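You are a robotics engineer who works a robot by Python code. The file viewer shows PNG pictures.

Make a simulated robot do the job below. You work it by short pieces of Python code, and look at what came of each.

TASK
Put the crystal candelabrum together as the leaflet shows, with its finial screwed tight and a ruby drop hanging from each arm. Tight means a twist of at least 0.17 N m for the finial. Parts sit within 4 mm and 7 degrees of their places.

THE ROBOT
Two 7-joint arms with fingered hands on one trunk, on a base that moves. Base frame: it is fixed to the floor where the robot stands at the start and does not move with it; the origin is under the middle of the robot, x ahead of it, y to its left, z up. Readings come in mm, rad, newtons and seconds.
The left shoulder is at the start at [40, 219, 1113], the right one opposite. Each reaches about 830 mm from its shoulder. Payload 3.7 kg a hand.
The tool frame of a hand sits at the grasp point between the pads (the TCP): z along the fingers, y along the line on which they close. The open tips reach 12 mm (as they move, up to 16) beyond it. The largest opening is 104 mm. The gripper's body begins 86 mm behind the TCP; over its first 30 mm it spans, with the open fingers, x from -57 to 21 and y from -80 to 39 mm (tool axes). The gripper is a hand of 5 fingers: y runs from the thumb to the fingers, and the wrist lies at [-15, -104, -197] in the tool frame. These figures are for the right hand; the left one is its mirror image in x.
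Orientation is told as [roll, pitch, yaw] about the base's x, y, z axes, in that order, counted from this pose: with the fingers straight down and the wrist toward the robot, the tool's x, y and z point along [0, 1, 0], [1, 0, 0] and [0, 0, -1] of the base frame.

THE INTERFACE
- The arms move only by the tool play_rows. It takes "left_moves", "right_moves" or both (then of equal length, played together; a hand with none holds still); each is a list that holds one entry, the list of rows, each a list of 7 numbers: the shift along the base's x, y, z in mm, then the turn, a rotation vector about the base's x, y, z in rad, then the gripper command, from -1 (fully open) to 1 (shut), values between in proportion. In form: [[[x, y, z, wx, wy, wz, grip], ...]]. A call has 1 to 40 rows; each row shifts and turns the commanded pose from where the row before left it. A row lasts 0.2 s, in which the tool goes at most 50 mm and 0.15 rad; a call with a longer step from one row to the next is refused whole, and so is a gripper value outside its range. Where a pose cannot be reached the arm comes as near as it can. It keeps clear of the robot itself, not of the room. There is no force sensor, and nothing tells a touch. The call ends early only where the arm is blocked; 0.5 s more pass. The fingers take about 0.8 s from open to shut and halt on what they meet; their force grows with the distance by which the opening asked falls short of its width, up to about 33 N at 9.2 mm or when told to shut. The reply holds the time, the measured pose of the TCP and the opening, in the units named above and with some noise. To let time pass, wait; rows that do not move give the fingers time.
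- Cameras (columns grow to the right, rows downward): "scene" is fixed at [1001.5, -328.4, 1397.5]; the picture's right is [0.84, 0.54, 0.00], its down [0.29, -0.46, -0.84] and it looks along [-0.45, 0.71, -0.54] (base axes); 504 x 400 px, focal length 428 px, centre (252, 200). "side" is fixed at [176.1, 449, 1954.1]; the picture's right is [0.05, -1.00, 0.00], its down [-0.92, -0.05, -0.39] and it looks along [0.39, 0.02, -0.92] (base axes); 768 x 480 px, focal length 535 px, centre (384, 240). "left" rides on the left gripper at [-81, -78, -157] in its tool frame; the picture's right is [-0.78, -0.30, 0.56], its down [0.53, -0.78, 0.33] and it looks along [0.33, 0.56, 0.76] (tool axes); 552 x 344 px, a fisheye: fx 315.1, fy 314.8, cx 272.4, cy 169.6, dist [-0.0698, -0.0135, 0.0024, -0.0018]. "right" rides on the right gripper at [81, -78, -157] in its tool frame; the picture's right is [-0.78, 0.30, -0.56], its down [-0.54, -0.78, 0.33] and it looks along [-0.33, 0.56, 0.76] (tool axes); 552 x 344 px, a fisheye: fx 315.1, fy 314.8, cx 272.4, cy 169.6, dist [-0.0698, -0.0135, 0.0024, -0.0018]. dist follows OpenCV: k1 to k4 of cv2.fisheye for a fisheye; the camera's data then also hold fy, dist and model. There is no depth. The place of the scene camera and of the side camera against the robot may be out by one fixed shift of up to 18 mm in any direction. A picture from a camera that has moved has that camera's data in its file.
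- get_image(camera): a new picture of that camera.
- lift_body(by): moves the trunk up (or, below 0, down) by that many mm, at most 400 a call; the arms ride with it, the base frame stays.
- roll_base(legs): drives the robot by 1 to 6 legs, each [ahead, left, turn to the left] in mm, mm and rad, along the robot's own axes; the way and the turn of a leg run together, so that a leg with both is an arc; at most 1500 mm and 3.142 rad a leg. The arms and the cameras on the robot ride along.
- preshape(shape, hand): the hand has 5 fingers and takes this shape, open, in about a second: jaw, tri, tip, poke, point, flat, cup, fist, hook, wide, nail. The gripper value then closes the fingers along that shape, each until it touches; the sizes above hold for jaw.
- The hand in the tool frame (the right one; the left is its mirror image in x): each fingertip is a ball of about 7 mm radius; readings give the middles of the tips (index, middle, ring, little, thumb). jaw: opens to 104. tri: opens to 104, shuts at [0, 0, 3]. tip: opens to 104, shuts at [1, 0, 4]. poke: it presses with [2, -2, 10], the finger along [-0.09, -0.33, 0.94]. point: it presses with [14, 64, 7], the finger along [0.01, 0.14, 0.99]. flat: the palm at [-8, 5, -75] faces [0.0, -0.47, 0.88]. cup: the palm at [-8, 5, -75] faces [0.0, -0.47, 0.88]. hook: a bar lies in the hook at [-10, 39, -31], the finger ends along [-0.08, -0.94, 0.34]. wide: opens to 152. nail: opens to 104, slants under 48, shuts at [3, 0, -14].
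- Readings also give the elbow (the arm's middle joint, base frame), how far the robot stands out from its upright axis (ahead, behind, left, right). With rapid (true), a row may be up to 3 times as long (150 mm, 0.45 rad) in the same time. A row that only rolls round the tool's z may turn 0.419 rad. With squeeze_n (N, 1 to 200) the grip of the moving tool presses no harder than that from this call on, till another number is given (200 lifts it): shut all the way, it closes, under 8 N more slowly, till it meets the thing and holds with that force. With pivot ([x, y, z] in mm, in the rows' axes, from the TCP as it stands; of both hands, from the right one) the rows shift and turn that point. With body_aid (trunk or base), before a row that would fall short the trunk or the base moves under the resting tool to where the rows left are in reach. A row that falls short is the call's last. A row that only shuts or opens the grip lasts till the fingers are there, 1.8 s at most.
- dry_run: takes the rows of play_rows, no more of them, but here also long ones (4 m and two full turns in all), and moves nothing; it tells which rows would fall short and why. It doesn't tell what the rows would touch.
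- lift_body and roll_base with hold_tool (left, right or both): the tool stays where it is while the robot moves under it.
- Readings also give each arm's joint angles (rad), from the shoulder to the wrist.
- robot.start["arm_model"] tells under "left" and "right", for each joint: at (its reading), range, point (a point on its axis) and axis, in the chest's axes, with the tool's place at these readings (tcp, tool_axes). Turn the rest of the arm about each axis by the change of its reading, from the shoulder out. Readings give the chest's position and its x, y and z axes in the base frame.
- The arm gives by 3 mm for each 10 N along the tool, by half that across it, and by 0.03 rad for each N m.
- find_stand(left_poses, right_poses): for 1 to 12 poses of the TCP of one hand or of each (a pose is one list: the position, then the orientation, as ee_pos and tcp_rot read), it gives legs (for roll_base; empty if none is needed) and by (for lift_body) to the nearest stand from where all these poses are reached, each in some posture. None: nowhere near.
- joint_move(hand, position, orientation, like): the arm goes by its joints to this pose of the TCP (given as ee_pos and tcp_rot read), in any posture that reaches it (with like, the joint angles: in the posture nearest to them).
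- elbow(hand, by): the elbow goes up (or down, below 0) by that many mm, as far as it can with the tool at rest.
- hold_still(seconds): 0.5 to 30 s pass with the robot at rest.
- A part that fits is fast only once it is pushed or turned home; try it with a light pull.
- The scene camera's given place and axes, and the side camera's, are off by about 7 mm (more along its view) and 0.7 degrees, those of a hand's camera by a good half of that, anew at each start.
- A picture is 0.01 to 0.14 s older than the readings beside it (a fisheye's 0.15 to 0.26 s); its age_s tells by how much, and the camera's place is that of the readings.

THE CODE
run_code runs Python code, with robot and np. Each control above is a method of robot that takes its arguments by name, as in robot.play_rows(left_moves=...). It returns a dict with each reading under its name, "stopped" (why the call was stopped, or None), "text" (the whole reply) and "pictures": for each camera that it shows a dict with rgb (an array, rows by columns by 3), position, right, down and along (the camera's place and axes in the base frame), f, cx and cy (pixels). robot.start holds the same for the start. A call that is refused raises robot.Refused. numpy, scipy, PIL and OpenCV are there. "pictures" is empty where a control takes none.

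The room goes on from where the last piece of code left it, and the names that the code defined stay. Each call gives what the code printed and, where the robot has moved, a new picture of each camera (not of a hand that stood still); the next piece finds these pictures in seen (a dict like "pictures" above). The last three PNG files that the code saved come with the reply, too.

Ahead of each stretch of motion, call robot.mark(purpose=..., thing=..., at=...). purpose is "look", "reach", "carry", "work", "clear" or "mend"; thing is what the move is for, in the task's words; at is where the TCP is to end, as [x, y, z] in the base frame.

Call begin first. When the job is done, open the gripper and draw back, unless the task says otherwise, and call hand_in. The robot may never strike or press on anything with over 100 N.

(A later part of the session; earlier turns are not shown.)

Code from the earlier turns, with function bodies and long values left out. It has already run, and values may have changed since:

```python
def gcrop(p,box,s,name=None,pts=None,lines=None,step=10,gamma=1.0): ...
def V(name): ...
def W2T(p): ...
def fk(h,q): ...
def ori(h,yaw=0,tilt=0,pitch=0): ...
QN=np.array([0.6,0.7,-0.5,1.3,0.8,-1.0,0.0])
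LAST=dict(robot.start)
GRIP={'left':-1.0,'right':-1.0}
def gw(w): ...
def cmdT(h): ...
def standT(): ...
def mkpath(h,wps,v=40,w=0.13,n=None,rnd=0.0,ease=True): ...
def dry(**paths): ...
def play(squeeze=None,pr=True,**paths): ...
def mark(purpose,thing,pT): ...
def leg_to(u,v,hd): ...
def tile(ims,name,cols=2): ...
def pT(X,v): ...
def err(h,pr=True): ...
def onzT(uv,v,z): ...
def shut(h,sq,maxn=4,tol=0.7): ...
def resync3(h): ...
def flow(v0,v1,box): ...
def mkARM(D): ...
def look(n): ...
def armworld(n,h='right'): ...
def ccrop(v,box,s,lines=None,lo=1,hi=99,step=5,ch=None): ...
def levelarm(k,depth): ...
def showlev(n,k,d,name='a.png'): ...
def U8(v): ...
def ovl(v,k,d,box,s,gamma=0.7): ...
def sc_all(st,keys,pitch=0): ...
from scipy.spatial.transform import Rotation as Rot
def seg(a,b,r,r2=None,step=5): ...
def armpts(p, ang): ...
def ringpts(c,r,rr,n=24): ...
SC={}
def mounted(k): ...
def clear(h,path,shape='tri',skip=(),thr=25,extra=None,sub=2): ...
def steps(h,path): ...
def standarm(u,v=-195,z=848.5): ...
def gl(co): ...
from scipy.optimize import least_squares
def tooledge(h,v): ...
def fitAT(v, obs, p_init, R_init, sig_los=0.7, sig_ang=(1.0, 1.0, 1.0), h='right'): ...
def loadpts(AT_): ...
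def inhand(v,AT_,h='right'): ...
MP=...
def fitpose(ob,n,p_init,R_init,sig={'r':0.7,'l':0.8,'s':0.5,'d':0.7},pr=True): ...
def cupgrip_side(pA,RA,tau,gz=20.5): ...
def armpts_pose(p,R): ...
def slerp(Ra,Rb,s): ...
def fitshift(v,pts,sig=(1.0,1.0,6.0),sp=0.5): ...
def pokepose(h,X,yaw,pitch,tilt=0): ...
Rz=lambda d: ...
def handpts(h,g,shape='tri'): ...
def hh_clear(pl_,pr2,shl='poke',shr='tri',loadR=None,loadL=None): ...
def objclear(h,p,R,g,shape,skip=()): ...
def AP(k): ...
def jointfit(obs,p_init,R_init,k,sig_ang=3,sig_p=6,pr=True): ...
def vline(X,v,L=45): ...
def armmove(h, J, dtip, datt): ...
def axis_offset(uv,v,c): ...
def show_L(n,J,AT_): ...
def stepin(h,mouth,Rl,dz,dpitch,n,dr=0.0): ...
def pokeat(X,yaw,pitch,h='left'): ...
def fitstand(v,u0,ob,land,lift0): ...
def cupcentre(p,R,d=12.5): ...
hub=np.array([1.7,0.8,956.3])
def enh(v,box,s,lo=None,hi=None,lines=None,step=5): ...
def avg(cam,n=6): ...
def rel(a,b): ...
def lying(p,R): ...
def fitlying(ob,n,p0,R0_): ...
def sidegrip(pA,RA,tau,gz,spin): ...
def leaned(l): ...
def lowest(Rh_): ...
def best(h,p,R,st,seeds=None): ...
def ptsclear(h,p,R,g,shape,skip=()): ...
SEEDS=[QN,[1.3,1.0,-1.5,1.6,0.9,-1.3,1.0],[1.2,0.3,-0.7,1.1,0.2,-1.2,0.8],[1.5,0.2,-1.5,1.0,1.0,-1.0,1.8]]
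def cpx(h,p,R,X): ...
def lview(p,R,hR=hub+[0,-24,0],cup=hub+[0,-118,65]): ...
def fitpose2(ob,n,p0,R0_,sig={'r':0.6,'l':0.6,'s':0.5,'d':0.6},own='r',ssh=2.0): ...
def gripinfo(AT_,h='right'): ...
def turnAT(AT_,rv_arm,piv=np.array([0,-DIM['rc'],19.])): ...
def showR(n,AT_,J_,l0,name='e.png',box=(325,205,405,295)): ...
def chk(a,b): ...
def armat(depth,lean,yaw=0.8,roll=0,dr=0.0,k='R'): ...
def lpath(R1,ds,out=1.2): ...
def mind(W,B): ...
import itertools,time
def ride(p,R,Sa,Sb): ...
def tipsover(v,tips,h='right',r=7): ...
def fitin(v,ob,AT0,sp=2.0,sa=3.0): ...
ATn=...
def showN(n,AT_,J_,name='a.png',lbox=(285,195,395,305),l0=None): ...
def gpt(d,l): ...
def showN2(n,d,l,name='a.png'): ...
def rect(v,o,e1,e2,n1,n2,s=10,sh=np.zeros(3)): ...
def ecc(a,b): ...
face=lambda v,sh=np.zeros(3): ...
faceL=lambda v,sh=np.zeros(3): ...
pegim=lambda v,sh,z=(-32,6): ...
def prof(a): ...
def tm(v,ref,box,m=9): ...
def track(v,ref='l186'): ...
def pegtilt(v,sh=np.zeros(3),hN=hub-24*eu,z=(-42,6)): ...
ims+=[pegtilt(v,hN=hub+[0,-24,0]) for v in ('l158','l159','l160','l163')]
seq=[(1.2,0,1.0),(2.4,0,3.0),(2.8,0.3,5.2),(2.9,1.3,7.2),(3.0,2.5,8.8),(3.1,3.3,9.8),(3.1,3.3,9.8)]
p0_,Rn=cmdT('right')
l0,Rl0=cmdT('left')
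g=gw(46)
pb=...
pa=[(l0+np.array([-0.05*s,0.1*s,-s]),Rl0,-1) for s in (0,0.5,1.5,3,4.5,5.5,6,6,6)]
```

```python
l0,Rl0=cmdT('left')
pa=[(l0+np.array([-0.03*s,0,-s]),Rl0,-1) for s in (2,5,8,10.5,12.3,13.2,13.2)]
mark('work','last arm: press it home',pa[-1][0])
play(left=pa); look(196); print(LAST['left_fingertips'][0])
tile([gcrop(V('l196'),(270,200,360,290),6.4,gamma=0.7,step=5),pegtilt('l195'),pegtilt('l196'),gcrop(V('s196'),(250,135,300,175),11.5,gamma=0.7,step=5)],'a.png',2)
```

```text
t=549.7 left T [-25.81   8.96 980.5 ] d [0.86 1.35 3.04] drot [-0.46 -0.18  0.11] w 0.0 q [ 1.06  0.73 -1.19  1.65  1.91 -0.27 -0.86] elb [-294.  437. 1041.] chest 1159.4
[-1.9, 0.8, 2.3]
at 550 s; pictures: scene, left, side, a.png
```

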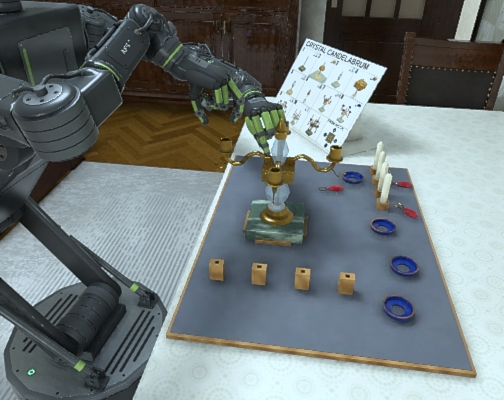

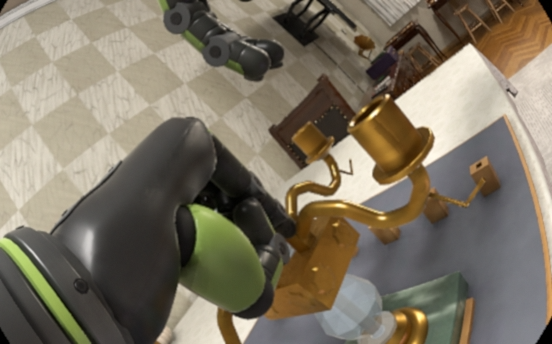

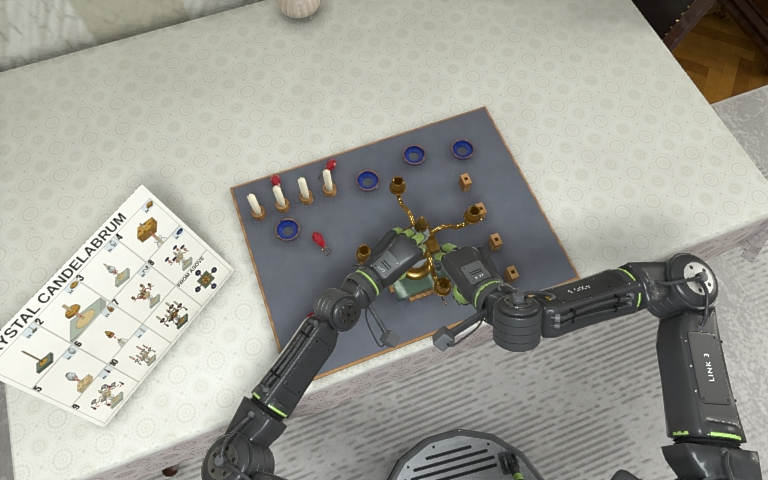

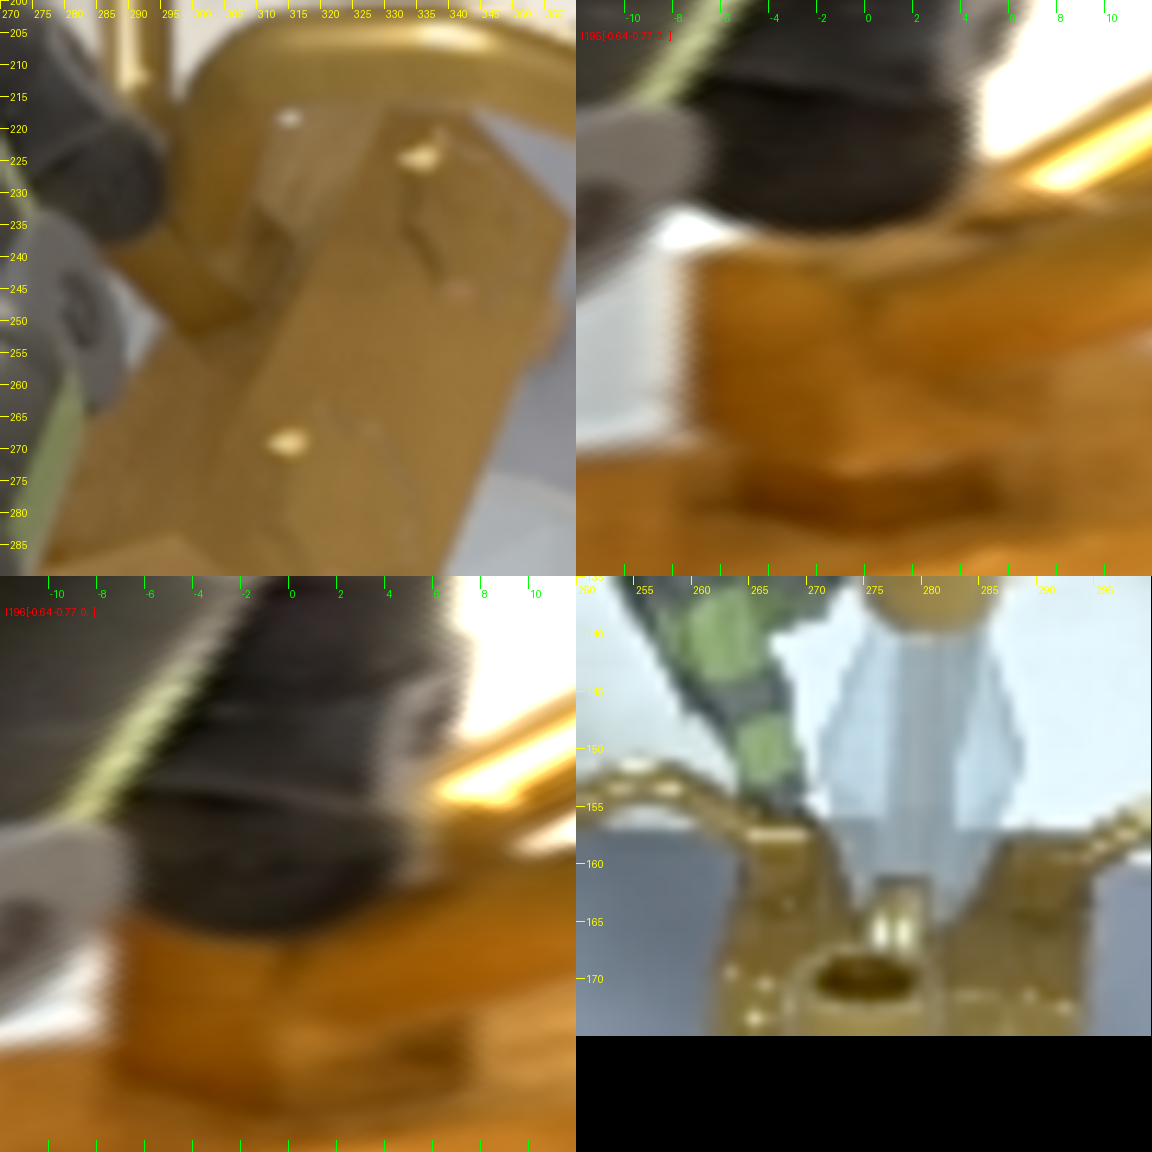

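```python
SC['armN']=mounted('N')
DISH={1:(251,-232),2:(279,-110),3:(251.6,25),4:(194.5,248)}
CUP={k:(armat(25.1,0,yaw=0,k=k)[0]+armat(25.1,0,yaw=0,k=k)[1]@MP['cup']) for k in 'RFLN'}; print(CUP)
T_={'r d1':('right',(*DISH[1],801.5)),'r d2':('right',(*DISH[2],801.5)),'r d3':('right',(*DISH[3],801.5)),'l d3':('left',(*DISH[3],801.5)),'l d4':('left',(*DISH[4],801.5)),'r R':('right',(3,-117,1025)),'l L':('left',(0,118,1025)),'r F':('right',(119,2,1025)),'l F':('left',(119,2,1025)),'r N':('right',(-116,0,1025)),'l N':('left',(-116,0,1025))}
t0=time.time()
for st in [(-400,0,1100,0),(-400,0,1160,0),(-450,0,1100,0),(-450,0,1160,0),(-450,0,1230,0),(-500,0,1100,0)]:
    print(st)
    for k,(h,p) in T_.items():
        s=1 if h=='right' else -1
        print('  ',k,[best(h,np.array(p,float),ori(h,s*y),st,seeds=SEEDS[:2])[0][0] for y in (-30,0,30,60,90)])
print(time.time()-t0)
```

```text
{'R': array([   1.7 , -116.74, 1003.08]), 'F': array([ 119.24,    0.8 , 1003.08]), 'L': array([   1.7 ,  118.34, 1003.08]), 'N': array([-115.84,    0.8 , 1003.08])}
(-400, 0, 1100, 0)
   r d1 [0.66, 0.95, 1.03, 0.64, -0.32]
   r d2 [0.54, 0.7, 0.73, 0.34, -0.48]
   r d3 [0.18, 0.4, 0.49, 0.39, -0.39]
   l d3 [0.39, 0.57, 0.64, 0.54, -0.28]
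   l d4 [0.58, 0.92, 1.09, 0.88, 0.49]
   r R [0.2, 0.28, 0.31, 0.45, 0.58]
   l L [0.2, 0.26, 0.29, 0.44, 0.58]
   r F [0.21, 0.41, 0.62, 0.7, 0.54]
   l F [0.21, 0.41, 0.63, 0.7, 0.54]
   r N [0.11, 0.06, 0.11, 0.16, 0.31]
   l N [0.11, 0.06, 0.1, 0.15, 0.3]
(-400, 0, 1160, 0)
   r d1 [0.76, 0.99, 0.96, 0.46, -0.43]
   r d2 [0.49, 0.65, 0.68, -0.08, -0.6]
   r d3 [0.07, 0.36, 0.44, 0.19, -0.52]
   l d3 [0.34, 0.53, 0.6, 0.47, -0.41]
   l d4 [0.68, 1.03, 1.19, 0.96, 0.38]
   r R [0.21, 0.2, 0.23, 0.38, 0.6]
   l L [0.21, 0.18, 0.22, 0.37, 0.59]
   r F [0.2, 0.44, 0.68, 0.78, 0.63]
   l F [0.21, 0.44, 0.69, 0.79, 0.62]
   r N [0.11, 0.06, 0.03, 0.08, 0.24]
   l N [0.11, 0.06, 0.02, 0.07, 0.23]
(-450, 0, 1100, 0)
   r d1 [0.74, 0.86, 0.62, -0.29, -0.76]
   r d2 [-0.06, 0.48, -0.03, -0.55, -0.85]
   r d3 [-0.21, 0.12, -0.02, -0.41, -0.87]
   l d3 [-0.05, 0.39, 0.42, -0.35, -0.76]
   l d4 [0.67, 0.97, 1.07, 0.66, -0.3]
   r R [0.22, 0.38, 0.49, 0.65, 0.53]
   l L [0.22, 0.38, 0.47, 0.63, 0.53]
   r F [0.22, 0.46, 0.66, 0.68, 0.47]
   l F [0.22, 0.46, 0.66, 0.68, 0.47]
   r N [0.28, 0.3, 0.24, 0.31, 0.48]
   l N [0.28, 0.28, 0.23, 0.3, 0.47]
(-450, 0, 1160, 0)
   r d1 [0.69, 0.76, 0.44, -0.42, -0.87]
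   r d2 [-0.18, 0.1, -0.23, -0.7, -1.03]
   r d3 [-0.49, -0.13, -0.21, -0.64, -0.93]
   l d3 [-0.17, 0.29, 0.1, -0.5, -0.89]
   l d4 [0.77, 1.04, 0.98, 0.49, -0.41]
   r R [0.21, 0.37, 0.42, 0.58, 0.63]
   l L [0.21, 0.36, 0.4, 0.57, 0.63]
   r F [0.25, 0.5, 0.72, 0.74, 0.56]
   l F [0.25, 0.5, 0.73, 0.76, 0.56]
   r N [0.3, 0.22, 0.16, 0.23, 0.41]
   l N [0.3, 0.21, 0.15, 0.22, 0.4]
(-450, 0, 1230, 0)
   r d1 [0.35, 0.48, -0.15, -0.66, -1.07]
   r d2 [-0.38, -0.36, -0.6, -0.97, -1.29]
   r d3 [-0.69, -0.34, -0.61, -0.94, -1.25]
   l d3 [-0.38, -0.18, -0.39, -0.79, -1.09]
   l d4 [0.85, 0.96, 0.78, -0.2, -0.61]
   r R [0.16, 0.34, 0.39, 0.55, 0.74]
   l L [0.17, 0.33, 0.37, 0.54, 0.74]
   r F [0.28, 0.54, 0.76, 0.75, 0.62]
   l F [0.28, 0.55, 0.78, 0.78, 0.64]
   r N [0.24, 0.19, 0.13, 0.2, 0.38]
   l N [0.24, 0.18, 0.11, 0.19, 0.37]
(-500, 0, 1100, 0)
   r d1 [-0.1, -0.02, -0.35, -0.84, -1.17]
   r d2 [-0.58, -0.48, -0.71, -1.08, -1.45]
   r d3 [-0.78, -0.47, -0.66, -0.98, -1.42]
   l d3 [-0.5, -0.33, -0.49, -0.71, -1.25]
   l d4 [0.79, 0.92, 0.66, -0.26, -0.72]
   r R [0.2, 0.42, 0.63, 0.66, 0.47]
   l L [0.2, 0.42, 0.63, 0.67, 0.47]
   r F [0.29, 0.52, 0.61, 0.56, -0.09]
   l F [0.29, 0.52, 0.64, 0.58, -0.06]
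   r N [0.26, 0.35, 0.38, 0.47, 0.66]
   l N [0.26, 0.35, 0.37, 0.46, 0.65]
11.830336332321167
at 550 s; pictures: none, as the robot has not moved
```

```python
print(SEEDS,QN)
for i,(u_,v_) in DISH.items(): SC['dish%d'%i]=ringpts(np.array([u_,v_,796.]),24,5) if False else np.array([[u_+24*np.cos(a),v_+24*np.sin(a),796,5] for a in np.linspace(0,2*np.pi,18,endpoint=False)])
def armpts3(h,q,st):
    t,Rq,ps,ax=fk(h,q); Rb=Rz(st[3]); W=[Rb@np.array(p)+np.array(st[:3]) for p in ps]
    return W,np.vstack([seg(W[1],W[3],60),seg(W[3],W[5],52,45),seg(W[5],W[6],45)])
def armclear(h,q,st,skip=()):
    W,P_=armpts3(h,q,st); b=(1e9,)
    for on,B in SC.items():
        if on in skip: continue
        m=mind(P_,B)
        if m<b[0]: b=(round(float(m)),on)
    return b,np.round(W[3]).tolist()
for h in ('left','right'): print(h,[np.round(w) for w in armpts3(h,np.array(LAST[h+'_joint angles']),standT())[0]])
for st in [(-430,0,1105,0),(-430,60,1105,0)]:
  print(st)
  for k in ('r d1','r d2','l d3','l d4'):
    h,p=T_[k]; p=np.array(p,float); s=1 if h=='right' else -1
    for y in (-30,-10,10,30,45,60):
        sc,q=best(h,p,ori(h,s*y),st,seeds=SEEDS[:2])[0]
        print('  ',k,s*y,sc,objclear(h,p,ori(h,s*y),gw(72),'tri',skip=('dish'+k[-1],)),armclear(h,q,st))
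```

```text
[array([ 0.6,  0.7, -0.5,  1.3,  0.8, -1. ,  0. ]), [1.3, 1.0, -1.5, 1.6, 0.9, -1.3, 1.0], [1.2, 0.3, -0.7, 1.1, 0.2, -1.2, 0.8], [1.5, 0.2, -1.5, 1.0, 1.0, -1.0, 1.8]] [ 0.6  0.7 -0.5  1.3  0.8 -1.   0. ]
left [array([-540.,  192., 1152.]), array([-533.,  260., 1152.]), array([-464.,  316., 1118.]), array([-291.,  432., 1038.]), array([-222.,  367., 1035.]), array([-106.,  205., 1046.]), array([ -83.,  156., 1037.])]
right [array([-575., -107., 1152.]), array([-583., -175., 1151.]), array([-498., -220., 1149.]), array([-292., -305., 1150.]), array([-270., -215., 1174.]), array([-265.,  -22., 1221.]), array([-225.,  -20., 1184.])]
(-430, 0, 1105, 0)
   r d1 -30 0.73 (32.6, 'thumb', 'stand4') ((78, 'armR'), [-105.0, -333.0, 1011.0])
   r d1 -10 0.91 (31.3, 'thumb', 'stand4') ((84, 'stand4'), [-118.0, -360.0, 1007.0])
   r d1 10 0.94 (41.2, 'thumb', 'stand4') ((91, 'stand4'), [-123.0, -369.0, 1007.0])
   r d1 30 0.82 (56.8, 'index', 'dish2') ((104, 'stand4'), [-119.0, -361.0, 1007.0])
   r d1 45 0.58 (48.9, 'index', 'dish2') ((114, 'stand4'), [-105.0, -319.0, 993.0])
   r d1 60 -0.27 (44.1, 'index', 'dish2') ((105, 'armR'), [-77.0, -263.0, 1062.0])
   r d2 -30 0.4 (38.9, 'palm', 'armF') ((-21, 'armR'), [-81.0, -199.0, 1024.0])
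   r d2 -10 0.54 (46.9, 'cam', 'armF') ((13, 'armR'), [-84.0, -247.0, 1015.0])
   r d2 10 0.6 (39.0, 'cam', 'armF') ((37, 'armR'), [-86.0, -266.0, 1013.0])
   r d2 30 0.55 (57.8, 'cam', 'armF') ((54, 'armR'), [-85.0, -261.0, 1018.0])
   r d2 45 -0.02 (54.9, 'thumb', 'dish1') ((32, 'armR'), [-76.0, -208.0, 1047.0])
   r d2 60 -0.35 (47.9, 'thumb', 'dish1') ((53, 'armR'), [-86.0, -246.0, 1008.0])
   l d3 30 0.26 (-16.5, 'palm', 'armF') ((-47, 'armF'), [-88.0, 150.0, 1026.0])
   l d3 10 0.42 (-20.4, 'palm', 'armF') ((-43, 'armL'), [-83.0, 204.0, 1015.0])
   l d3 -10 0.51 (6.0, 'cam', 'armF') ((-21, 'armL'), [-85.0, 233.0, 1009.0])
   l d3 -30 0.53 (-16.5, 'cam', 'armF') ((-3, 'armL'), [-85.0, 236.0, 1011.0])
   l d3 -45 0.47 (-6.6, 'cam', 'armF') ((1, 'armL'), [-83.0, 221.0, 1015.0])
   l d3 -60 -0.06 (19.6, 'palm', 'candle3') ((-13, 'armL'), [-81.0, 177.0, 1036.0])
   l d4 30 0.64 (7.6, 'index', 'candle1') ((67, 'armL'), [-136.0, 386.0, 1008.0])
   l d4 10 0.86 (-4.0, 'index', 'candle1') ((94, 'armL'), [-154.0, 409.0, 1008.0])
   l d4 -10 1.04 (-3.8, 'middle', 'candle1') ((100, 'candle0'), [-165.0, 422.0, 1008.0])
   l d4 -30 1.09 (-1.8, 'middle', 'candle1') ((86, 'candle0'), [-163.0, 420.0, 1008.0])
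   l d4 -45 1.0 (4.7, 'folded', 'candle1') ((75, 'candle0'), [-153.0, 407.0, 1005.0])
   l d4 -60 0.84 (-5.7, 'folded', 'candle1') ((60, 'candle0'), [-137.0, 384.0, 1005.0])
(-430, 60, 1105, 0)
   r d1 -30 0.8 (32.6, 'thumb', 'stand4') ((64, 'armR'), [-119.0, -303.0, 1010.0])
   r d1 -10 0.98 (31.3, 'thumb', 'stand4') ((84, 'stand4'), [-132.0, -325.0, 1010.0])
   r d1 10 0.93 (41.2, 'thumb', 'stand4') ((90, 'stand4'), [-136.0, -331.0, 1009.0])
   r d1 30 0.71 (56.8, 'index', 'dish2') ((104, 'stand4'), [-126.0, -295.0, 980.0])
   r d1 45 0.36 (48.9, 'index', 'dish2') ((99, 'armR'), [-100.0, -263.0, 1015.0])
   r d1 60 -0.23 (44.1, 'index', 'dish2') ((84, 'armR'), [-84.0, -235.0, 1055.0])
   r d2 -30 0.57 (38.9, 'palm', 'armF') ((-24, 'armR'), [-84.0, -196.0, 1018.0])
   r d2 -10 0.68 (46.9, 'cam', 'armF') ((3, 'armR'), [-92.0, -231.0, 1011.0])
   r d2 10 0.73 (39.0, 'cam', 'armF') ((27, 'armR'), [-96.0, -247.0, 1010.0])
   r d2 30 0.57 (57.8, 'cam', 'armF') ((24, 'armR'), [-94.0, -218.0, 995.0])
   r d2 45 -0.02 (54.9, 'thumb', 'dish1') ((14, 'armR'), [-77.0, -180.0, 1045.0])
   r d2 60 -0.35 (47.9, 'thumb', 'dish1') ((42, 'armR'), [-90.0, -227.0, 1016.0])
   l d3 30 -0.1 (-16.5, 'palm', 'armF') ((-47, 'armF'), [-108.0, 141.0, 1044.0])
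   l d3 10 0.18 (-20.4, 'palm', 'armF') ((-39, 'armL'), [-94.0, 189.0, 1023.0])
   l d3 -10 0.31 (6.0, 'cam', 'armF') ((-22, 'armL'), [-86.0, 229.0, 1019.0])
   l d3 -30 0.34 (-16.5, 'cam', 'armF') ((1, 'armL'), [-84.0, 239.0, 1020.0])
   l d3 -45 0.23 (-6.6, 'cam', 'armF') ((-4, 'armL'), [-87.0, 207.0, 1032.0])
   l d3 -60 -0.22 (19.6, 'palm', 'candle3') ((-4, 'armL'), [-88.0, 187.0, 1054.0])
   l d4 30 0.57 (7.6, 'index', 'candle1') ((70, 'armL'), [-116.0, 409.0, 1006.0])
   l d4 10 0.79 (-4.0, 'index', 'candle1') ((93, 'armL'), [-132.0, 437.0, 1004.0])
   l d4 -10 0.98 (-3.8, 'middle', 'candle1') ((99, 'candle0'), [-143.0, 454.0, 1004.0])
   l d4 -30 1.06 (-1.8, 'middle', 'candle1') ((87, 'candle0'), [-145.0, 457.0, 1005.0])
   l d4 -45 1.02 (4.7, 'folded', 'candle1') ((73, 'candle0'), [-139.0, 446.0, 1001.0])
   l d4 -60 0.89 (-5.7, 'folded', 'candle1') ((60, 'candle0'), [-128.0, 428.0, 1000.0])
at 550 s; pictures: none, as the robot has not moved
```

```python
print('feet',onzT((632,291),'d195',20),onzT((170,471),'d195',20))
chestpts=lambda st:np.array([[*(Rz(st[3])@np.array([x,y,z])+np.array(st[:3])),20] for x in (-60,30,105) for y in (-120,-60,0,60,120) for z in (-200,-130,-60,0)])
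def evalpose(h,p,yaws,st,g=gw(72),skip=(),shape='tri',tilt=0,pitch=0):
    b=(-9,)
    for y in yaws:
        R=ori(h,y,tilt,pitch); oc=OC.setdefault((h,tuple(np.round(p)),y,skip,tilt,pitch),None)
        if oc is None: oc=OC[(h,tuple(np.round(p)),y,skip,tilt,pitch)]=objclear(h,p,R,g,shape,skip=skip)
        if oc[0]<3: continue
        sc,q=best(h,p,R,st,seeds=SEEDS[:2])[0]
        if sc<0: v_=sc; ac=None
        else: ac=armclear(h,q,st)[0][0]; v_=min(sc,ac/100)
        if v_>b[0]: b=(round(v_,2),y,sc,ac,oc[0])
    return b
OC={}
t0=time.time(); out=[]
for u_,v_,hd,z in itertools.product((-330,-380),(120,200,280),(-30,-15,0),(1160,)):
    st=(u_,v_,z,hd)
    r_={'d3':evalpose('left',np.array([*DISH[3],801.5]),(-10,-60,-70,-80),st,skip=('dish3',)),'d4':evalpose('left',np.array([*DISH[4],801.5]),(45,30,-45),st,skip=('dish4',)),
        'F':evalpose('left',np.array([119,1,1010.]),(-40,-60,-80),st,skip=('armF',)),'L':evalpose('left',np.array([2,118,1010.]),(-10,-40,-70,-90),st,skip=('armL',))}
    out.append((min(x[0] for x in r_.values()),st,r_))
for o in sorted(out,key=lambda t:-t[0])[:7]: print(o)
out=[]
for u_,v_,hd,z in itertools.product((-380,-430,-480),(-40,-120,-200),(0,15),(1130,1160)):
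    st=(u_,v_,z,hd)
    r_={'d1':evalpose('right',np.array([*DISH[1],801.5]),(10,30),st,skip=('dish1',)),'d2':evalpose('right',np.array([*DISH[2],801.5]),(10,30),st,skip=('dish2',)),
        'R':evalpose('right',np.array([2,-117,1010.]),(10,40,70),st,skip=('armR',)),'N':evalpose('right',np.array([-116,1,1010.]),(30,60,90),st,skip=('armN',))}
    out.append((min(x[0] for x in r_.values()),st,r_))
for o in sorted(out,key=lambda t:-t[0])[:7]: print(o)
print(time.time()-t0)
```

```text
feet [-132.25 -881.13   20.  ] [-130.42  885.83   20.  ]
(0.27, (-330, 280, 1160, -15), {'d3': (0.27, -60, 0.29, 27, 19.6), 'd4': (0.37, -45, 0.77, 37, 4.7), 'F': (0.43, -60, 0.43, 110, 76.2), 'L': (0.51, -90, 0.51, 93, 45.5)})
(0.26, (-380, 120, 1160, -15), {'d3': (0.26, -60, 0.74, 26, 19.6), 'd4': (0.75, -45, 0.87, 75, 4.7), 'F': (0.8, -80, 0.8, 128, 87.8), 'L': (0.35, -90, 0.35, 125, 45.5)})
(0.24, (-380, 200, 1160, -30), {'d3': (0.24, -60, 0.95, 24, 19.6), 'd4': (0.67, -45, 0.67, 73, 4.7), 'F': (0.81, -80, 0.81, 127, 87.8), 'L': (0.25, -90, 0.25, 105, 45.5)})
(0.24, (-380, 200, 1160, -15), {'d3': (0.24, -60, 0.46, 24, 19.6), 'd4': (0.73, -45, 0.89, 73, 4.7), 'F': (0.67, -60, 0.67, 111, 76.2), 'L': (0.47, -90, 0.47, 124, 45.5)})
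(0.22, (-330, 120, 1160, 0), {'d3': (0.22, -60, 0.43, 22, 19.6), 'd4': (0.75, -45, 0.89, 75, 4.7), 'F': (0.6, -60, 0.6, 112, 76.2), 'L': (0.39, -90, 0.39, 124, 45.5)})
(0.22, (-380, 280, 1160, -30), {'d3': (0.22, -60, 0.67, 22, 19.6), 'd4': (0.47, -45, 0.73, 47, 4.7), 'F': (0.79, -80, 0.79, 127, 87.8), 'L': (0.43, -90, 0.43, 92, 45.5)})
(0.2, (-330, 200, 1160, -15), {'d3': (0.2, -60, 0.61, 20, 19.6), 'd4': (0.68, -45, 0.68, 72, 4.7), 'F': (0.69, -80, 0.69, 125, 87.8), 'L': (0.31, -90, 0.31, 98, 45.5)})
(0.55, (-430, -200, 1130, 15), {'d1': (1.0, 30, 1.0, 108, 56.8), 'd2': (0.56, 30, 0.56, 98, 57.8), 'R': (0.55, 70, 0.55, 130, 47.7), 'N': (0.62, 90, 0.62, 116, 56.3)})
(0.51, (-430, -200, 1160, 15), {'d1': (0.97, 30, 0.97, 102, 56.8), 'd2': (0.51, 30, 0.51, 96, 57.8), 'R': (0.53, 70, 0.53, 128, 47.7), 'N': (0.6, 90, 0.6, 120, 56.3)})
(0.45, (-380, -120, 1130, 0), {'d1': (0.87, 30, 0.87, 104, 56.8), 'd2': (0.49, 30, 0.49, 95, 57.8), 'R': (0.47, 70, 0.47, 126, 47.7), 'N': (0.45, 90, 0.45, 116, 56.3)})
(0.43, (-380, -120, 1160, 0), {'d1': (0.85, 30, 0.85, 104, 56.8), 'd2': (0.46, 30, 0.46, 97, 57.8), 'R': (0.45, 70, 0.45, 128, 47.7), 'N': (0.43, 90, 0.43, 118, 56.3)})
(0.42, (-430, -40, 1130, 0), {'d1': (0.86, 10, 0.86, 92, 41.2), 'd2': (0.42, 10, 0.48, 42, 39.0), 'R': (0.59, 70, 0.59, 129, 47.7), 'N': (0.42, 90, 0.42, 117, 56.3)})
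(0.39, (-380, -200, 1130, 15), {'d1': (1.04, 30, 1.04, 105, 56.8), 'd2': (0.71, 30, 0.71, 93, 57.8), 'R': (0.39, 70, 0.39, 128, 47.7), 'N': (0.51, 90, 0.51, 116, 56.3)})
(0.39, (-430, -120, 1130, 15), {'d1': (1.05, 30, 1.14, 105, 56.8), 'd2': (0.81, 30, 0.81, 96, 57.8), 'R': (0.42, 70, 0.42, 127, 47.7), 'N': (0.39, 90, 0.39, 116, 56.3)})
33.60040783882141
at 550 s; pictures: none, as the robot has not moved
```

```python
S0=standT(); SA=(-445,-70,1158,0)
pl,Rl_=ride(np.array([-70,290,1075.]),ori('left',-40,0,10),SA,S0)
pr,Rr_=ride(np.array([110,-280,1030.]),ori('right',22,0,0),SA,S0)
l0,Rl0=cmdT('left'); r0,Rr0=cmdT('right'); print(np.round(pl),np.round(pr))
pa=mkpath('left',[(l0+[-6,6,22],Rl0,-1),(l0+[-25,50,75],slerp(Rl0,Rl_,0.15),-1),(pl,Rl_,-1)],v=34,w=0.12,rnd=0.8)
pb=mkpath('right',[(r0+[0,-60,20],slerp(Rr0,Rr_,0.25),gw(52)),(pr,Rr_,gw(72))],v=30,w=0.14,rnd=0.8)
clear('left',pa,'poke',thr=30); clear('right',pb,thr=50)
N=max(len(pa),len(pb)); hc=hh_clear(pa+[pa[-1]]*(N-len(pa)),pb+[pb[-1]]*(N-len(pb))); t_=dry(left=pa,right=pb).split('\n')[0]; print(hc,t_,steps('left',pa),steps('right',pb))
if t_.startswith('every') and hc[0]>10:
    mark('clear','last arm',pl)
    play(left=pa,right=pb)
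    mark('reach','blue dish',np.array([110,-280,1030.]))
    r=robot.preshape(shape='tri',hand='left'); LAST.update(r); GRIP['left']=-1
    r=robot.roll_base(legs=[leg_to(SA[0],SA[1],SA[3])]); LAST.update(r); print(r['stopped'],standT())
    resync3('left'); resync3('right'); look(197); err('left'); err('right')
```

```text
[-184.  364. 1075.] [ -70. -223. 1030.]
left 15 rows; close: {'finial': (8.4, 'folded', 1), 'crystal': (3.5, 'index', 1), 'hub': (18.0, 'index', 1), 'armL': (26.4, 'index', 1), 'armR': (26.9, 'index', 1), 'armN': (0.5, 'index', 1)}
right 11 rows; close: {'armN': (46.3, 'index', 1)}
(29.5, 'palm', 'index', 0) every row is in reach (33.0, 0.06) (26.8, 0.033)
t=553.1 left T [-180.86  364.8  1074.8 ] d [ 2.67  0.57 -0.2 ] drot [-0.23 -0.22 -0.05] w 0.0 q [ 1.59  1.72 -1.25  2.03  2.02 -1.1  -0.39] elb [-526.  580. 1152.] chest 1153.7
t=553.1 right T [ -67.9  -222.53 1028.6 ] d [ 1.84  0.06 -1.4 ] drot [-0.14  0.08 -0.17] w 70.1 q [ 1.45  0.86 -1.17  1.69  1.27 -1.3   0.42] elb [-396. -424. 1129.] chest 1153.7
None (np.float64(-442.3936634245517), np.float64(-71.20264434558992), np.float64(1154.1), np.float64(-0.4211810454792634))
left cam-based TCP [ -62.05  287.2  1074.08] err [-0.17 -0.11 -0.81] [-0.   -0.01 -0.03]
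right cam-based TCP [ 113.87 -284.06 1029.14] err [0.36 0.45 0.98] [-0.02  0.    0.01]
at 556 s; pictures: scene, right, left, side
```

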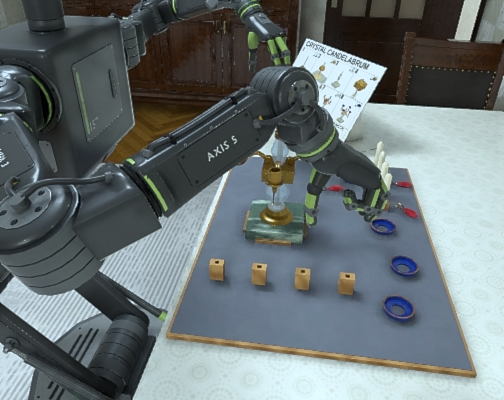

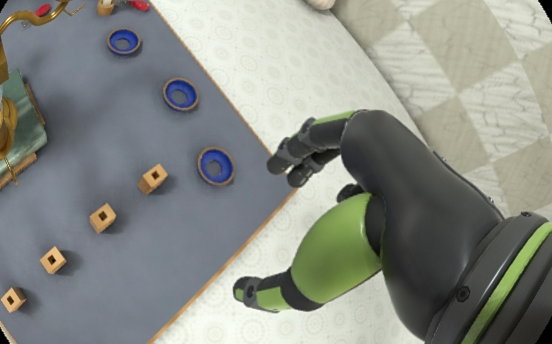

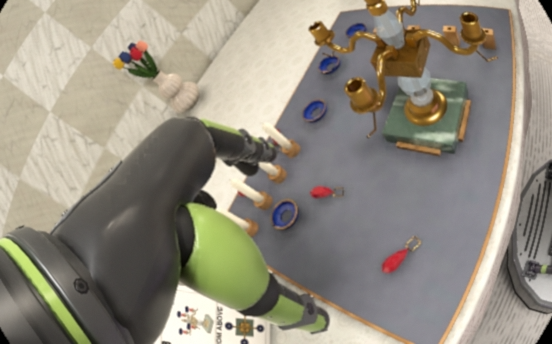

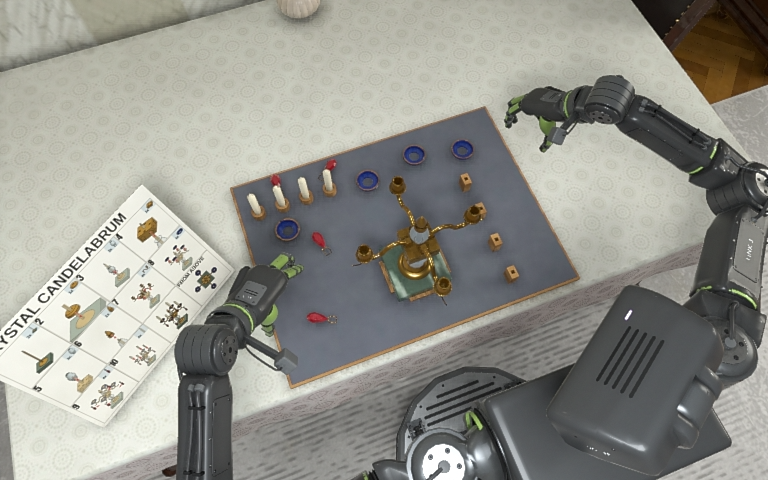

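```python
Rd=ori('right',22); pre=np.array([*DISH[1],842.])
pb=mkpath('right',[(pre+[-25,-10,45],Rd,gw(72)),(pre,Rd,gw(72))],v=38,rnd=0.8)
clear('right',pb,thr=40); t_=dry(right=pb).split('\n')[0]; print(t_)
def cl(c,r,v,n=48): return pT([np.array(c)+r*np.array([np.cos(a),np.sin(a),0]) for a in np.linspace(0,2*np.pi,n+1)],v)
if t_.startswith('every'):
    mark('reach','blue dish',pre)
    play(right=pb+[pb[-1]]); look(198); err('right')
    v='r198'; tile([gcrop(V(v),(175,180,295,300),8,gamma=0.7,step=5),gcrop(V(v),(175,180,295,300),8,gamma=0.7,step=5,lines=[cl((*DISH[1],800),29,v),cl((*DISH[1],790),13.5,v)])],'a.png')
```

```text
right 9 rows; close: {'dish1': (35.1, 'index', 9)}
every row is in reach
t=558.5 right T [ 251.73 -231.61  840.  ] d [ 0.73  0.39 -2.  ] drot [-0.04  0.11  0.15] w 70.1 q [ 1.24  0.35 -1.25  0.81  1.19 -0.85  0.04] elb [-118. -387. 1056.] chest 1161.2
right cam-based TCP [ 250.47 -231.47  840.17] err [-0.53  0.53 -1.83] [0.04 0.05 0.12]
at 558 s; pictures: scene, right, side, a.png
```

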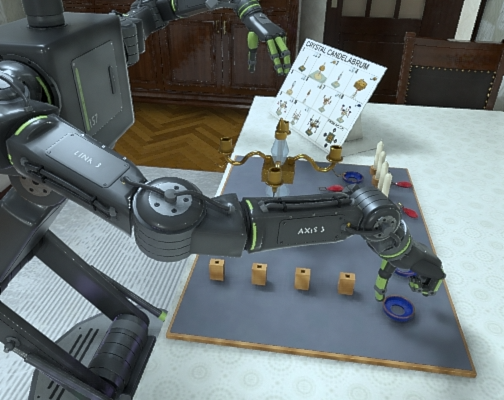

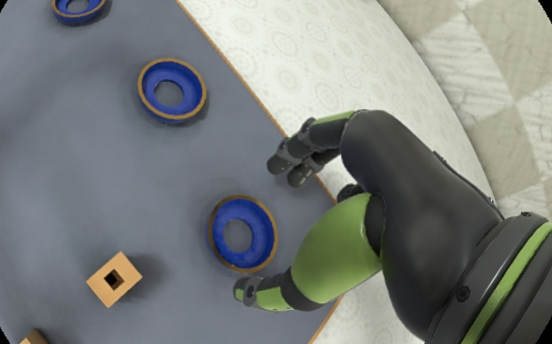

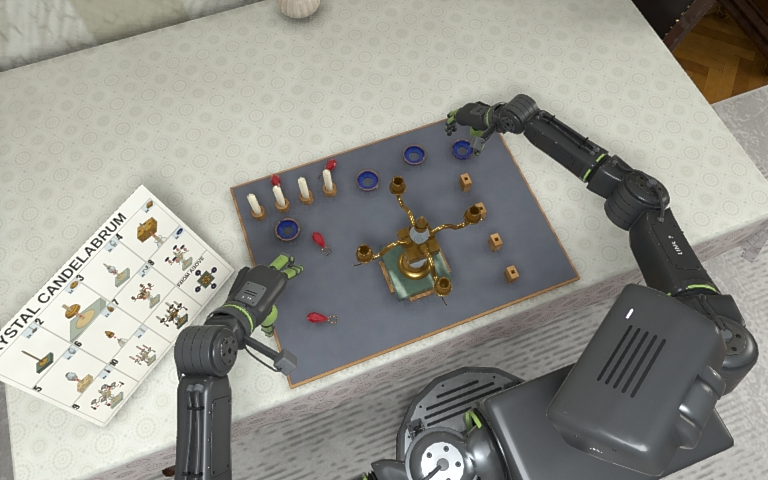

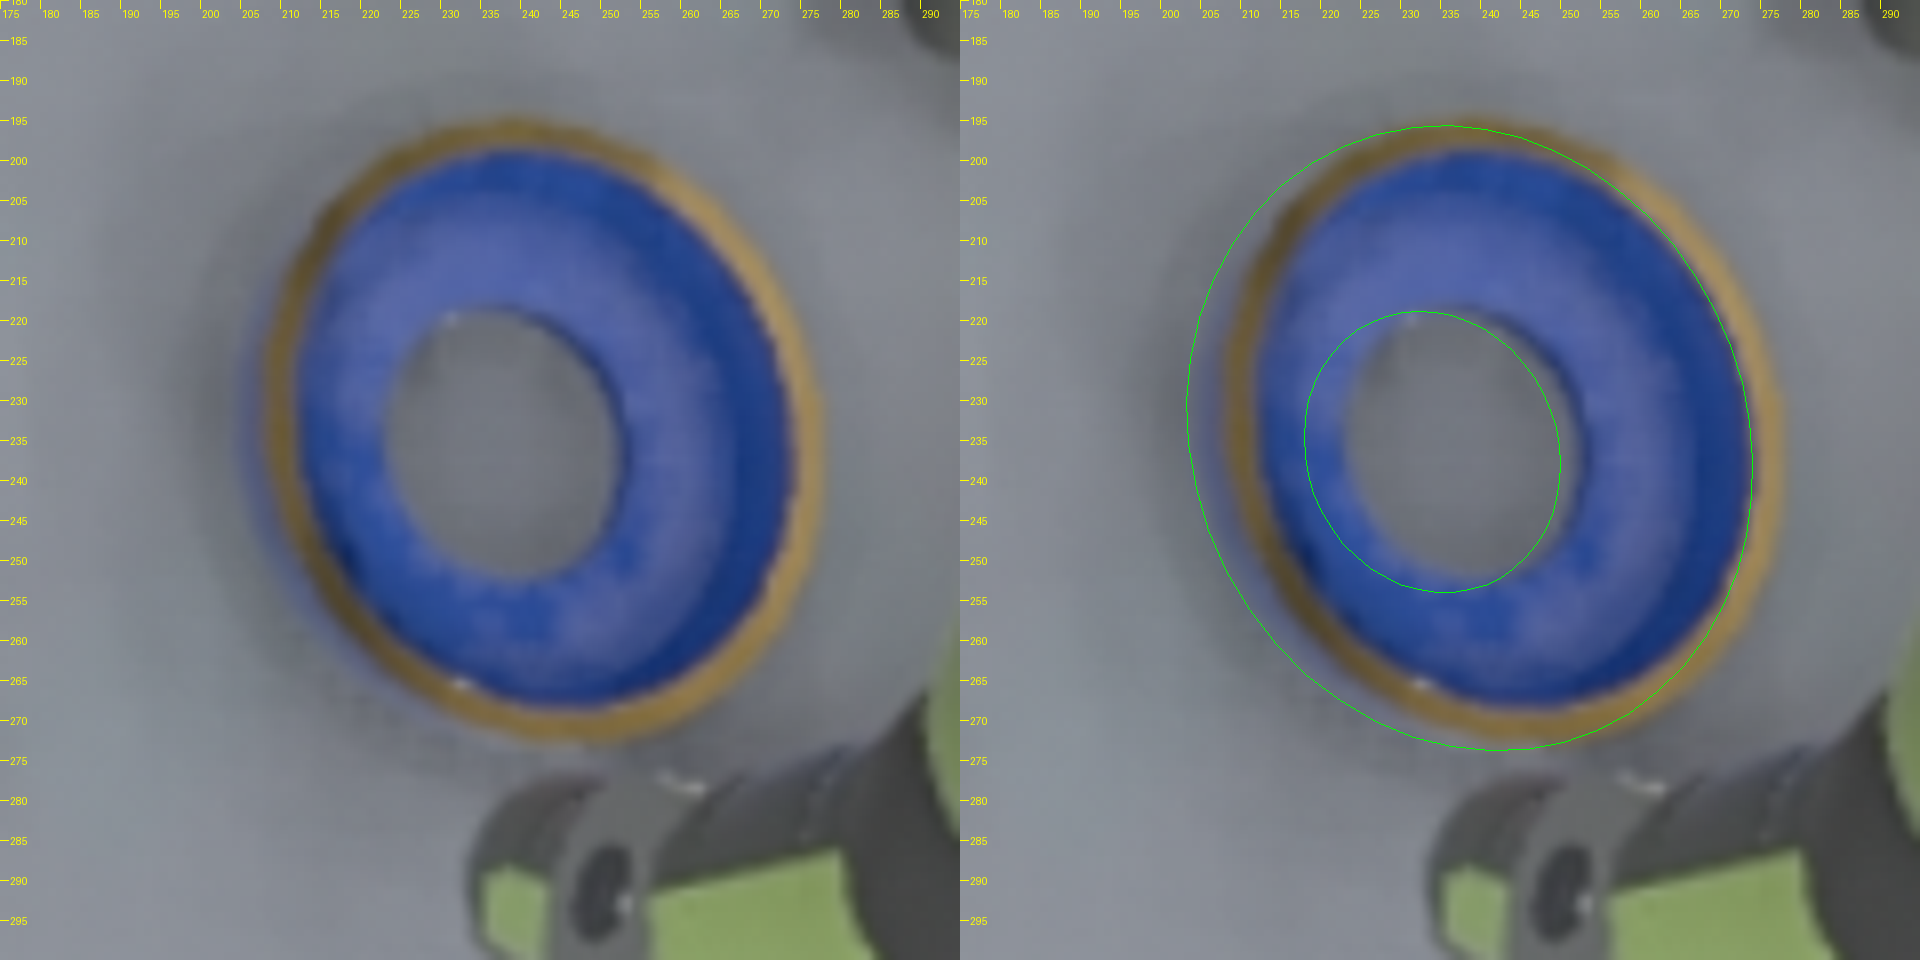

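```python
from scipy.ndimage import map_coordinates
def goldpts(v,c,r0=22,r1=34,n=60,thr=22,skip=None,R=np.eye(3)):
    a=np.asarray(V(v)['rgb'],float); g=a[...,0]-a[...,2]; out=[]
    rr=np.linspace(r0,r1,int((r1-r0)*8))
    for t in np.linspace(0,2*np.pi,n,endpoint=False):
        uv=np.array(pT(np.array(c,float)+(rr[:,None]*np.array([np.cos(t),np.sin(t),0]))@R.T,v))
        if uv.min()<1 or uv[:,0].max()>a.shape[1]-2 or uv[:,1].max()>a.shape[0]-2: continue
        p=map_coordinates(g,[uv[:,1]-0.5,uv[:,0]-0.5],order=1); i=np.argmax(p)
        if p[i]<thr or i<3 or i>len(rr)-4: continue
        base=max(p[:i].min(),p[i:].min()); w_=np.clip(p-(p[i]+base)/2,0,None); lo=i; hi=i
        while lo>0 and w_[lo-1]>0: lo-=1
        while hi<len(rr)-1 and w_[hi+1]>0: hi+=1
        if lo==0 or hi==len(rr)-1 or rr[hi]-rr[lo]>5: continue
        out.append((uv[lo:hi+1]*w_[lo:hi+1,None]).sum(0)/w_[lo:hi+1].sum())
    return np.array(out)
def fitcirc(v,uv,z,r=None):
    P=np.array([onzT(q,v,z) for q in uv])[:,:2]
    f=lambda x:np.linalg.norm(P-x[:2],axis=1)-(x[2] if r is None else r)
    s=least_squares(f,np.r_[P.mean(0),27.],loss='soft_l1',f_scale=0.3); return s.x,np.median(np.abs(s.fun)),len(P)
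for v,i in (('r198',1),('r198',2),('r197',1),('r197',2),('s196',1),('s196',2),('d196',1),('d196',2)):
    uv=goldpts(v,(*DISH[i],803),thr=12 if v[0] in 'sd' else 22)
    if len(uv)>10: print(v,i,[(z,np.round(fitcirc(v,uv,z)[0],1).tolist()) for z in (800,804,808)],fitcirc(v,uv,804)[1:])
gcrop(V('s196'),(375,250,425,330),12,'a.png',gamma=0.7,lines=[cl((*DISH[i],z),r,'s196') for i in (1,2) for z,r in ((803,28),(789.5,17))])
```

```text
r198 1 [(800, [254.2, -233.6, 27.9]), (804, [252.0, -232.7, 27.3]), (808, [249.9, -231.7, 26.8])] (np.float64(0.07256794941595324), 60)
r198 2 [(800, [283.0, -111.1, 27.9]), (804, [280.2, -112.7, 27.3]), (808, [277.5, -114.2, 26.7])] (np.float64(0.05202986064817239), 60)
r197 1 [(800, [254.4, -233.4, 28.4]), (804, [251.8, -233.5, 28.1]), (808, [249.3, -233.5, 27.8])] (np.float64(0.10257707398162452), 50)
r197 2 [(800, [283.0, -110.7, 28.4]), (804, [280.1, -112.0, 28.1]), (808, [277.3, -113.3, 27.8])] (np.float64(0.069760704443393), 41)
at 558 s; pictures: a.png
```

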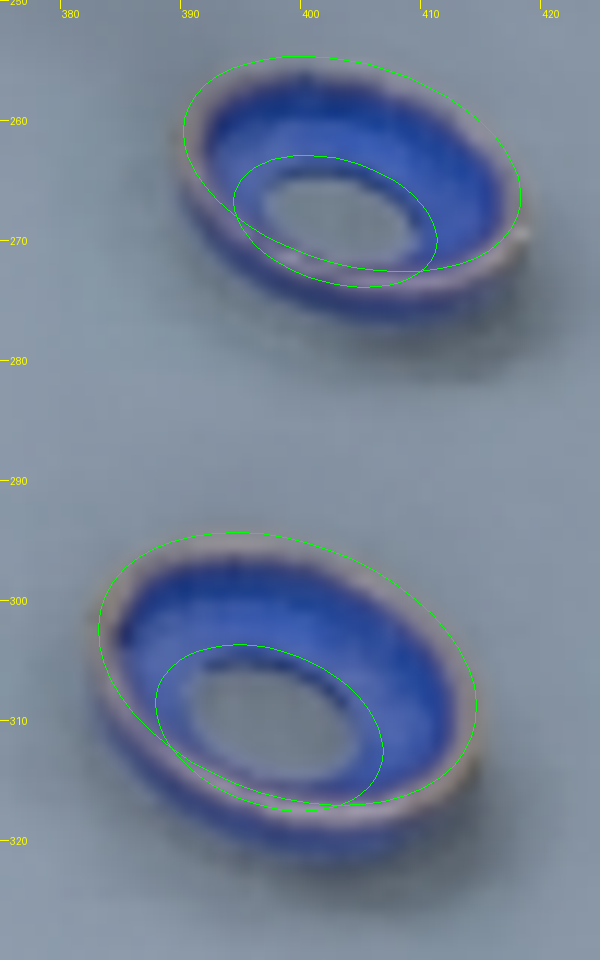

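```python
DISH[1]=(254.2,-233.6); DISH[2]=(283,-111)
tp,tR=tooledge('right','r198'); p0_,Rn=cmdT('right')
tgt=np.r_[np.array(DISH[1])+(p0_-tp)[:2],803.3]
pb=mkpath('right',[(np.r_[tgt[:2],822],Rd,gw(72)),(tgt,Rd,gw(70))],v=12,rnd=0.6)
mark('reach','blue dish',tgt)
play(right=pb); shut('right',10); look(199); err('right')
def dishfit(v,c0,R=np.eye(3),r=27.9,thr=22,pr=True):
    c=np.array(c0,float)
    for it in range(2):
        uv=goldpts(v,c,thr=thr,R=R); C=W2T(V(v)['position'])
        D=np.array([onzT(q,v,C[2]-100) for q in uv])-C; D/=np.linalg.norm(D,axis=1)[:,None]
        def res(x):
            n=Rot.from_rotvec(np.radians([x[3],x[4],0])).as_matrix()@R[:,2]; t=((x[:3]-C)@n)/(D@n); return np.r_[(np.linalg.norm(C+t[:,None]*D-x[:3],axis=1)-r)/0.15,x[3:]/4]
        s=least_squares(res,np.r_[c,0,0],loss='soft_l1'); c=s.x[:3]
    if pr: print(v,'dish',np.round(s.x,2),len(uv),np.round(np.median(np.abs(s.fun))*0.15,2))
    return c,s.x[3:]
c,t_=dishfit('r199',(*DISH[1],800)); tp,tR=tooledge('right','r199'); print('in tool',np.round(tR.T@(c-tp),1))
gcrop(V('r199'),(200,150,330,300),6,'a.png',gamma=0.7,lines=[cl(c,27.9,'r199')])
```

```text
t=559.9 right T [ 254.49 -233.76  802.2 ] d [-0.24  0.37 -1.1 ] drot [-0.02  0.05  0.15] w 69.4 q [ 1.19  0.29 -1.23  0.68  1.21 -0.78 -0.06] elb [-112. -368. 1045.] chest 1161.2
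widths [48.2, 47.3, 47.3] [[9.5, 30.8, 3.4], [-9.1, 30.1, 4.2], [-24.5, -4.1, -64.8], [-36.0, -6.0, -69.8], [-0.3, -34.1, 2.9]]
t=562.4 right T [ 254.49 -233.76  802.4 ] d [-0.24  0.37 -0.9 ] drot [-0.02  0.05  0.15] w 47.3 q [ 1.19  0.29 -1.23  0.68  1.21 -0.78 -0.06] elb [-112. -368. 1045.] chest 1161.2
right cam-based TCP [ 254.26 -234.21  802.61] err [-0.47 -0.08 -0.69] [-0.01 -0.    0.15]
r199 dish [ 255.78 -233.02  801.22    0.42    0.07] 38 0.06
in tool [0.5 1.9 1.4]
at 562 s; pictures: scene, right, side, a.png
```

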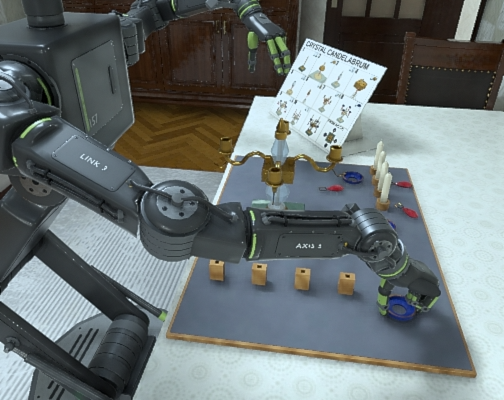

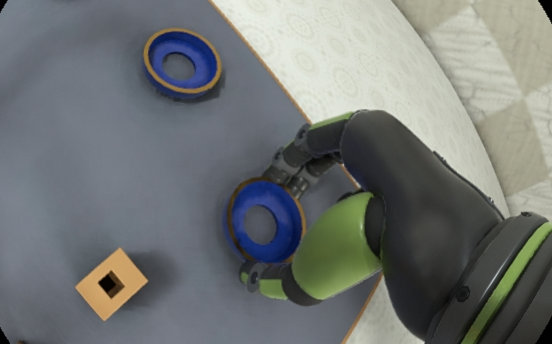

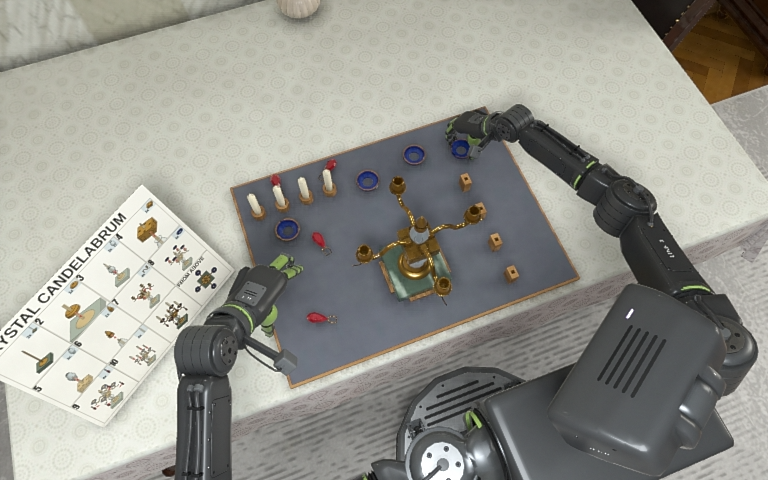

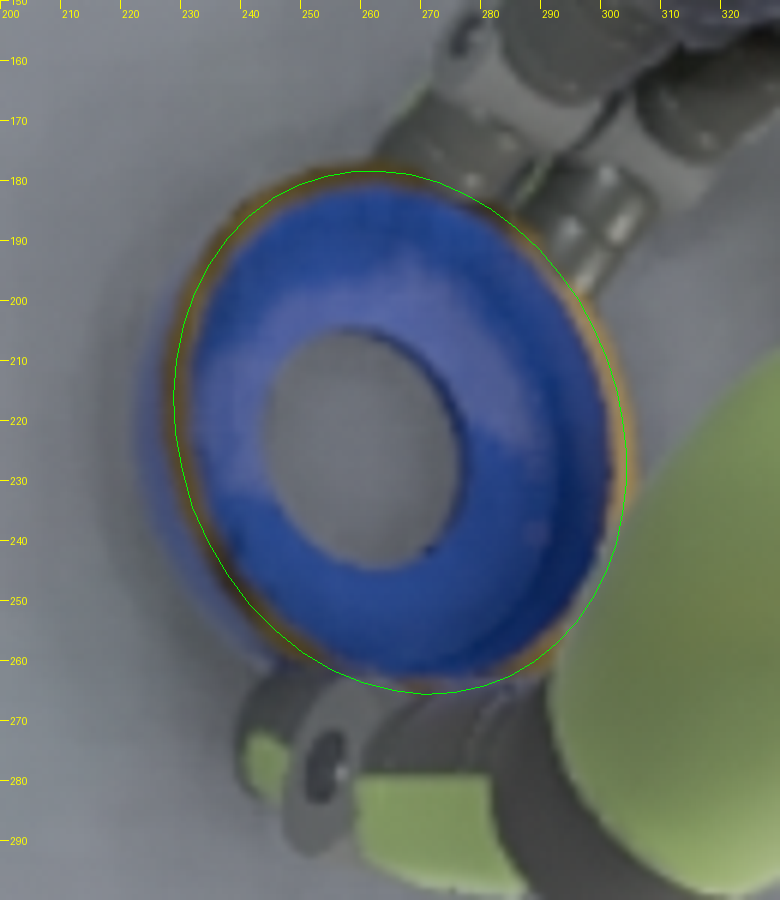

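```python
p0_,Rn=cmdT('right')
mark('carry','blue dish',np.array([2,-117,1022.]))
play(right=[(p0_+np.array([0,0,z]),Rn,1.0) for z in (3,9,17,24,27,27)]); look(200); print(LAST['right_fingertips'])
tp,tR=tooledge('right','r200'); c,t_=dishfit('r200',tp+tR@[0.5,1.9,1.4]); DT=tR.T@(c-tp); print('in tool',np.round(DT,1))
def dishload(DT): return np.array([[DT[0]+r*np.cos(a),DT[1]+r*np.sin(a),DT[2]+z,rr] for a in np.linspace(0,2*np.pi,18,endpoint=False) for r,z,rr in ((25,4,4.5),(17,8,3))])
SC.pop('dish1',None)
RR=ori('right',62); hov=np.r_[CUP['R'][:2],1003+11+9]-RR@DT
p0_,Rn=cmdT('right')
pb=mkpath('right',[(p0_+[-25,-5,70],slerp(Rn,RR,0.1),1),(np.array([95,-190,1020.]),slerp(Rn,RR,0.65),1),(hov+[18,-14,20],RR,1),(hov,RR,1)],v=32,w=0.1,rnd=1.0)
clear('right',pb,extra=dishload(DT),thr=40); print(dry(right=pb).split('\n')[0],steps('right',pb))
```

```text
t=563.8 right T [ 254.99 -233.87  829.6 ] d [ 0.25  0.26 -0.7 ] drot [-0.02  0.05  0.15] w 47.3 q [ 1.22  0.33 -1.23  0.75  1.19 -0.83 -0.01] elb [-117. -380. 1054.] chest 1161.2
[[9.5, 30.8, 3.4], [-9.1, 30.1, 4.2], [-26.0, -5.1, -65.8], [-37.0, -5.4, -70.9], [-0.3, -34.1, 2.9]]
r200 dish [ 255.45 -231.72  828.83    0.49   -0.05] 37 0.08
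in tool [0.5 1.9 1.4]
right 15 rows; close: {'mat': (31.9, 'load', 1), 'armR': (9.6, 'load', 15)}
every row is in reach (30.0, 0.071)
at 564 s; pictures: scene, right, side
```

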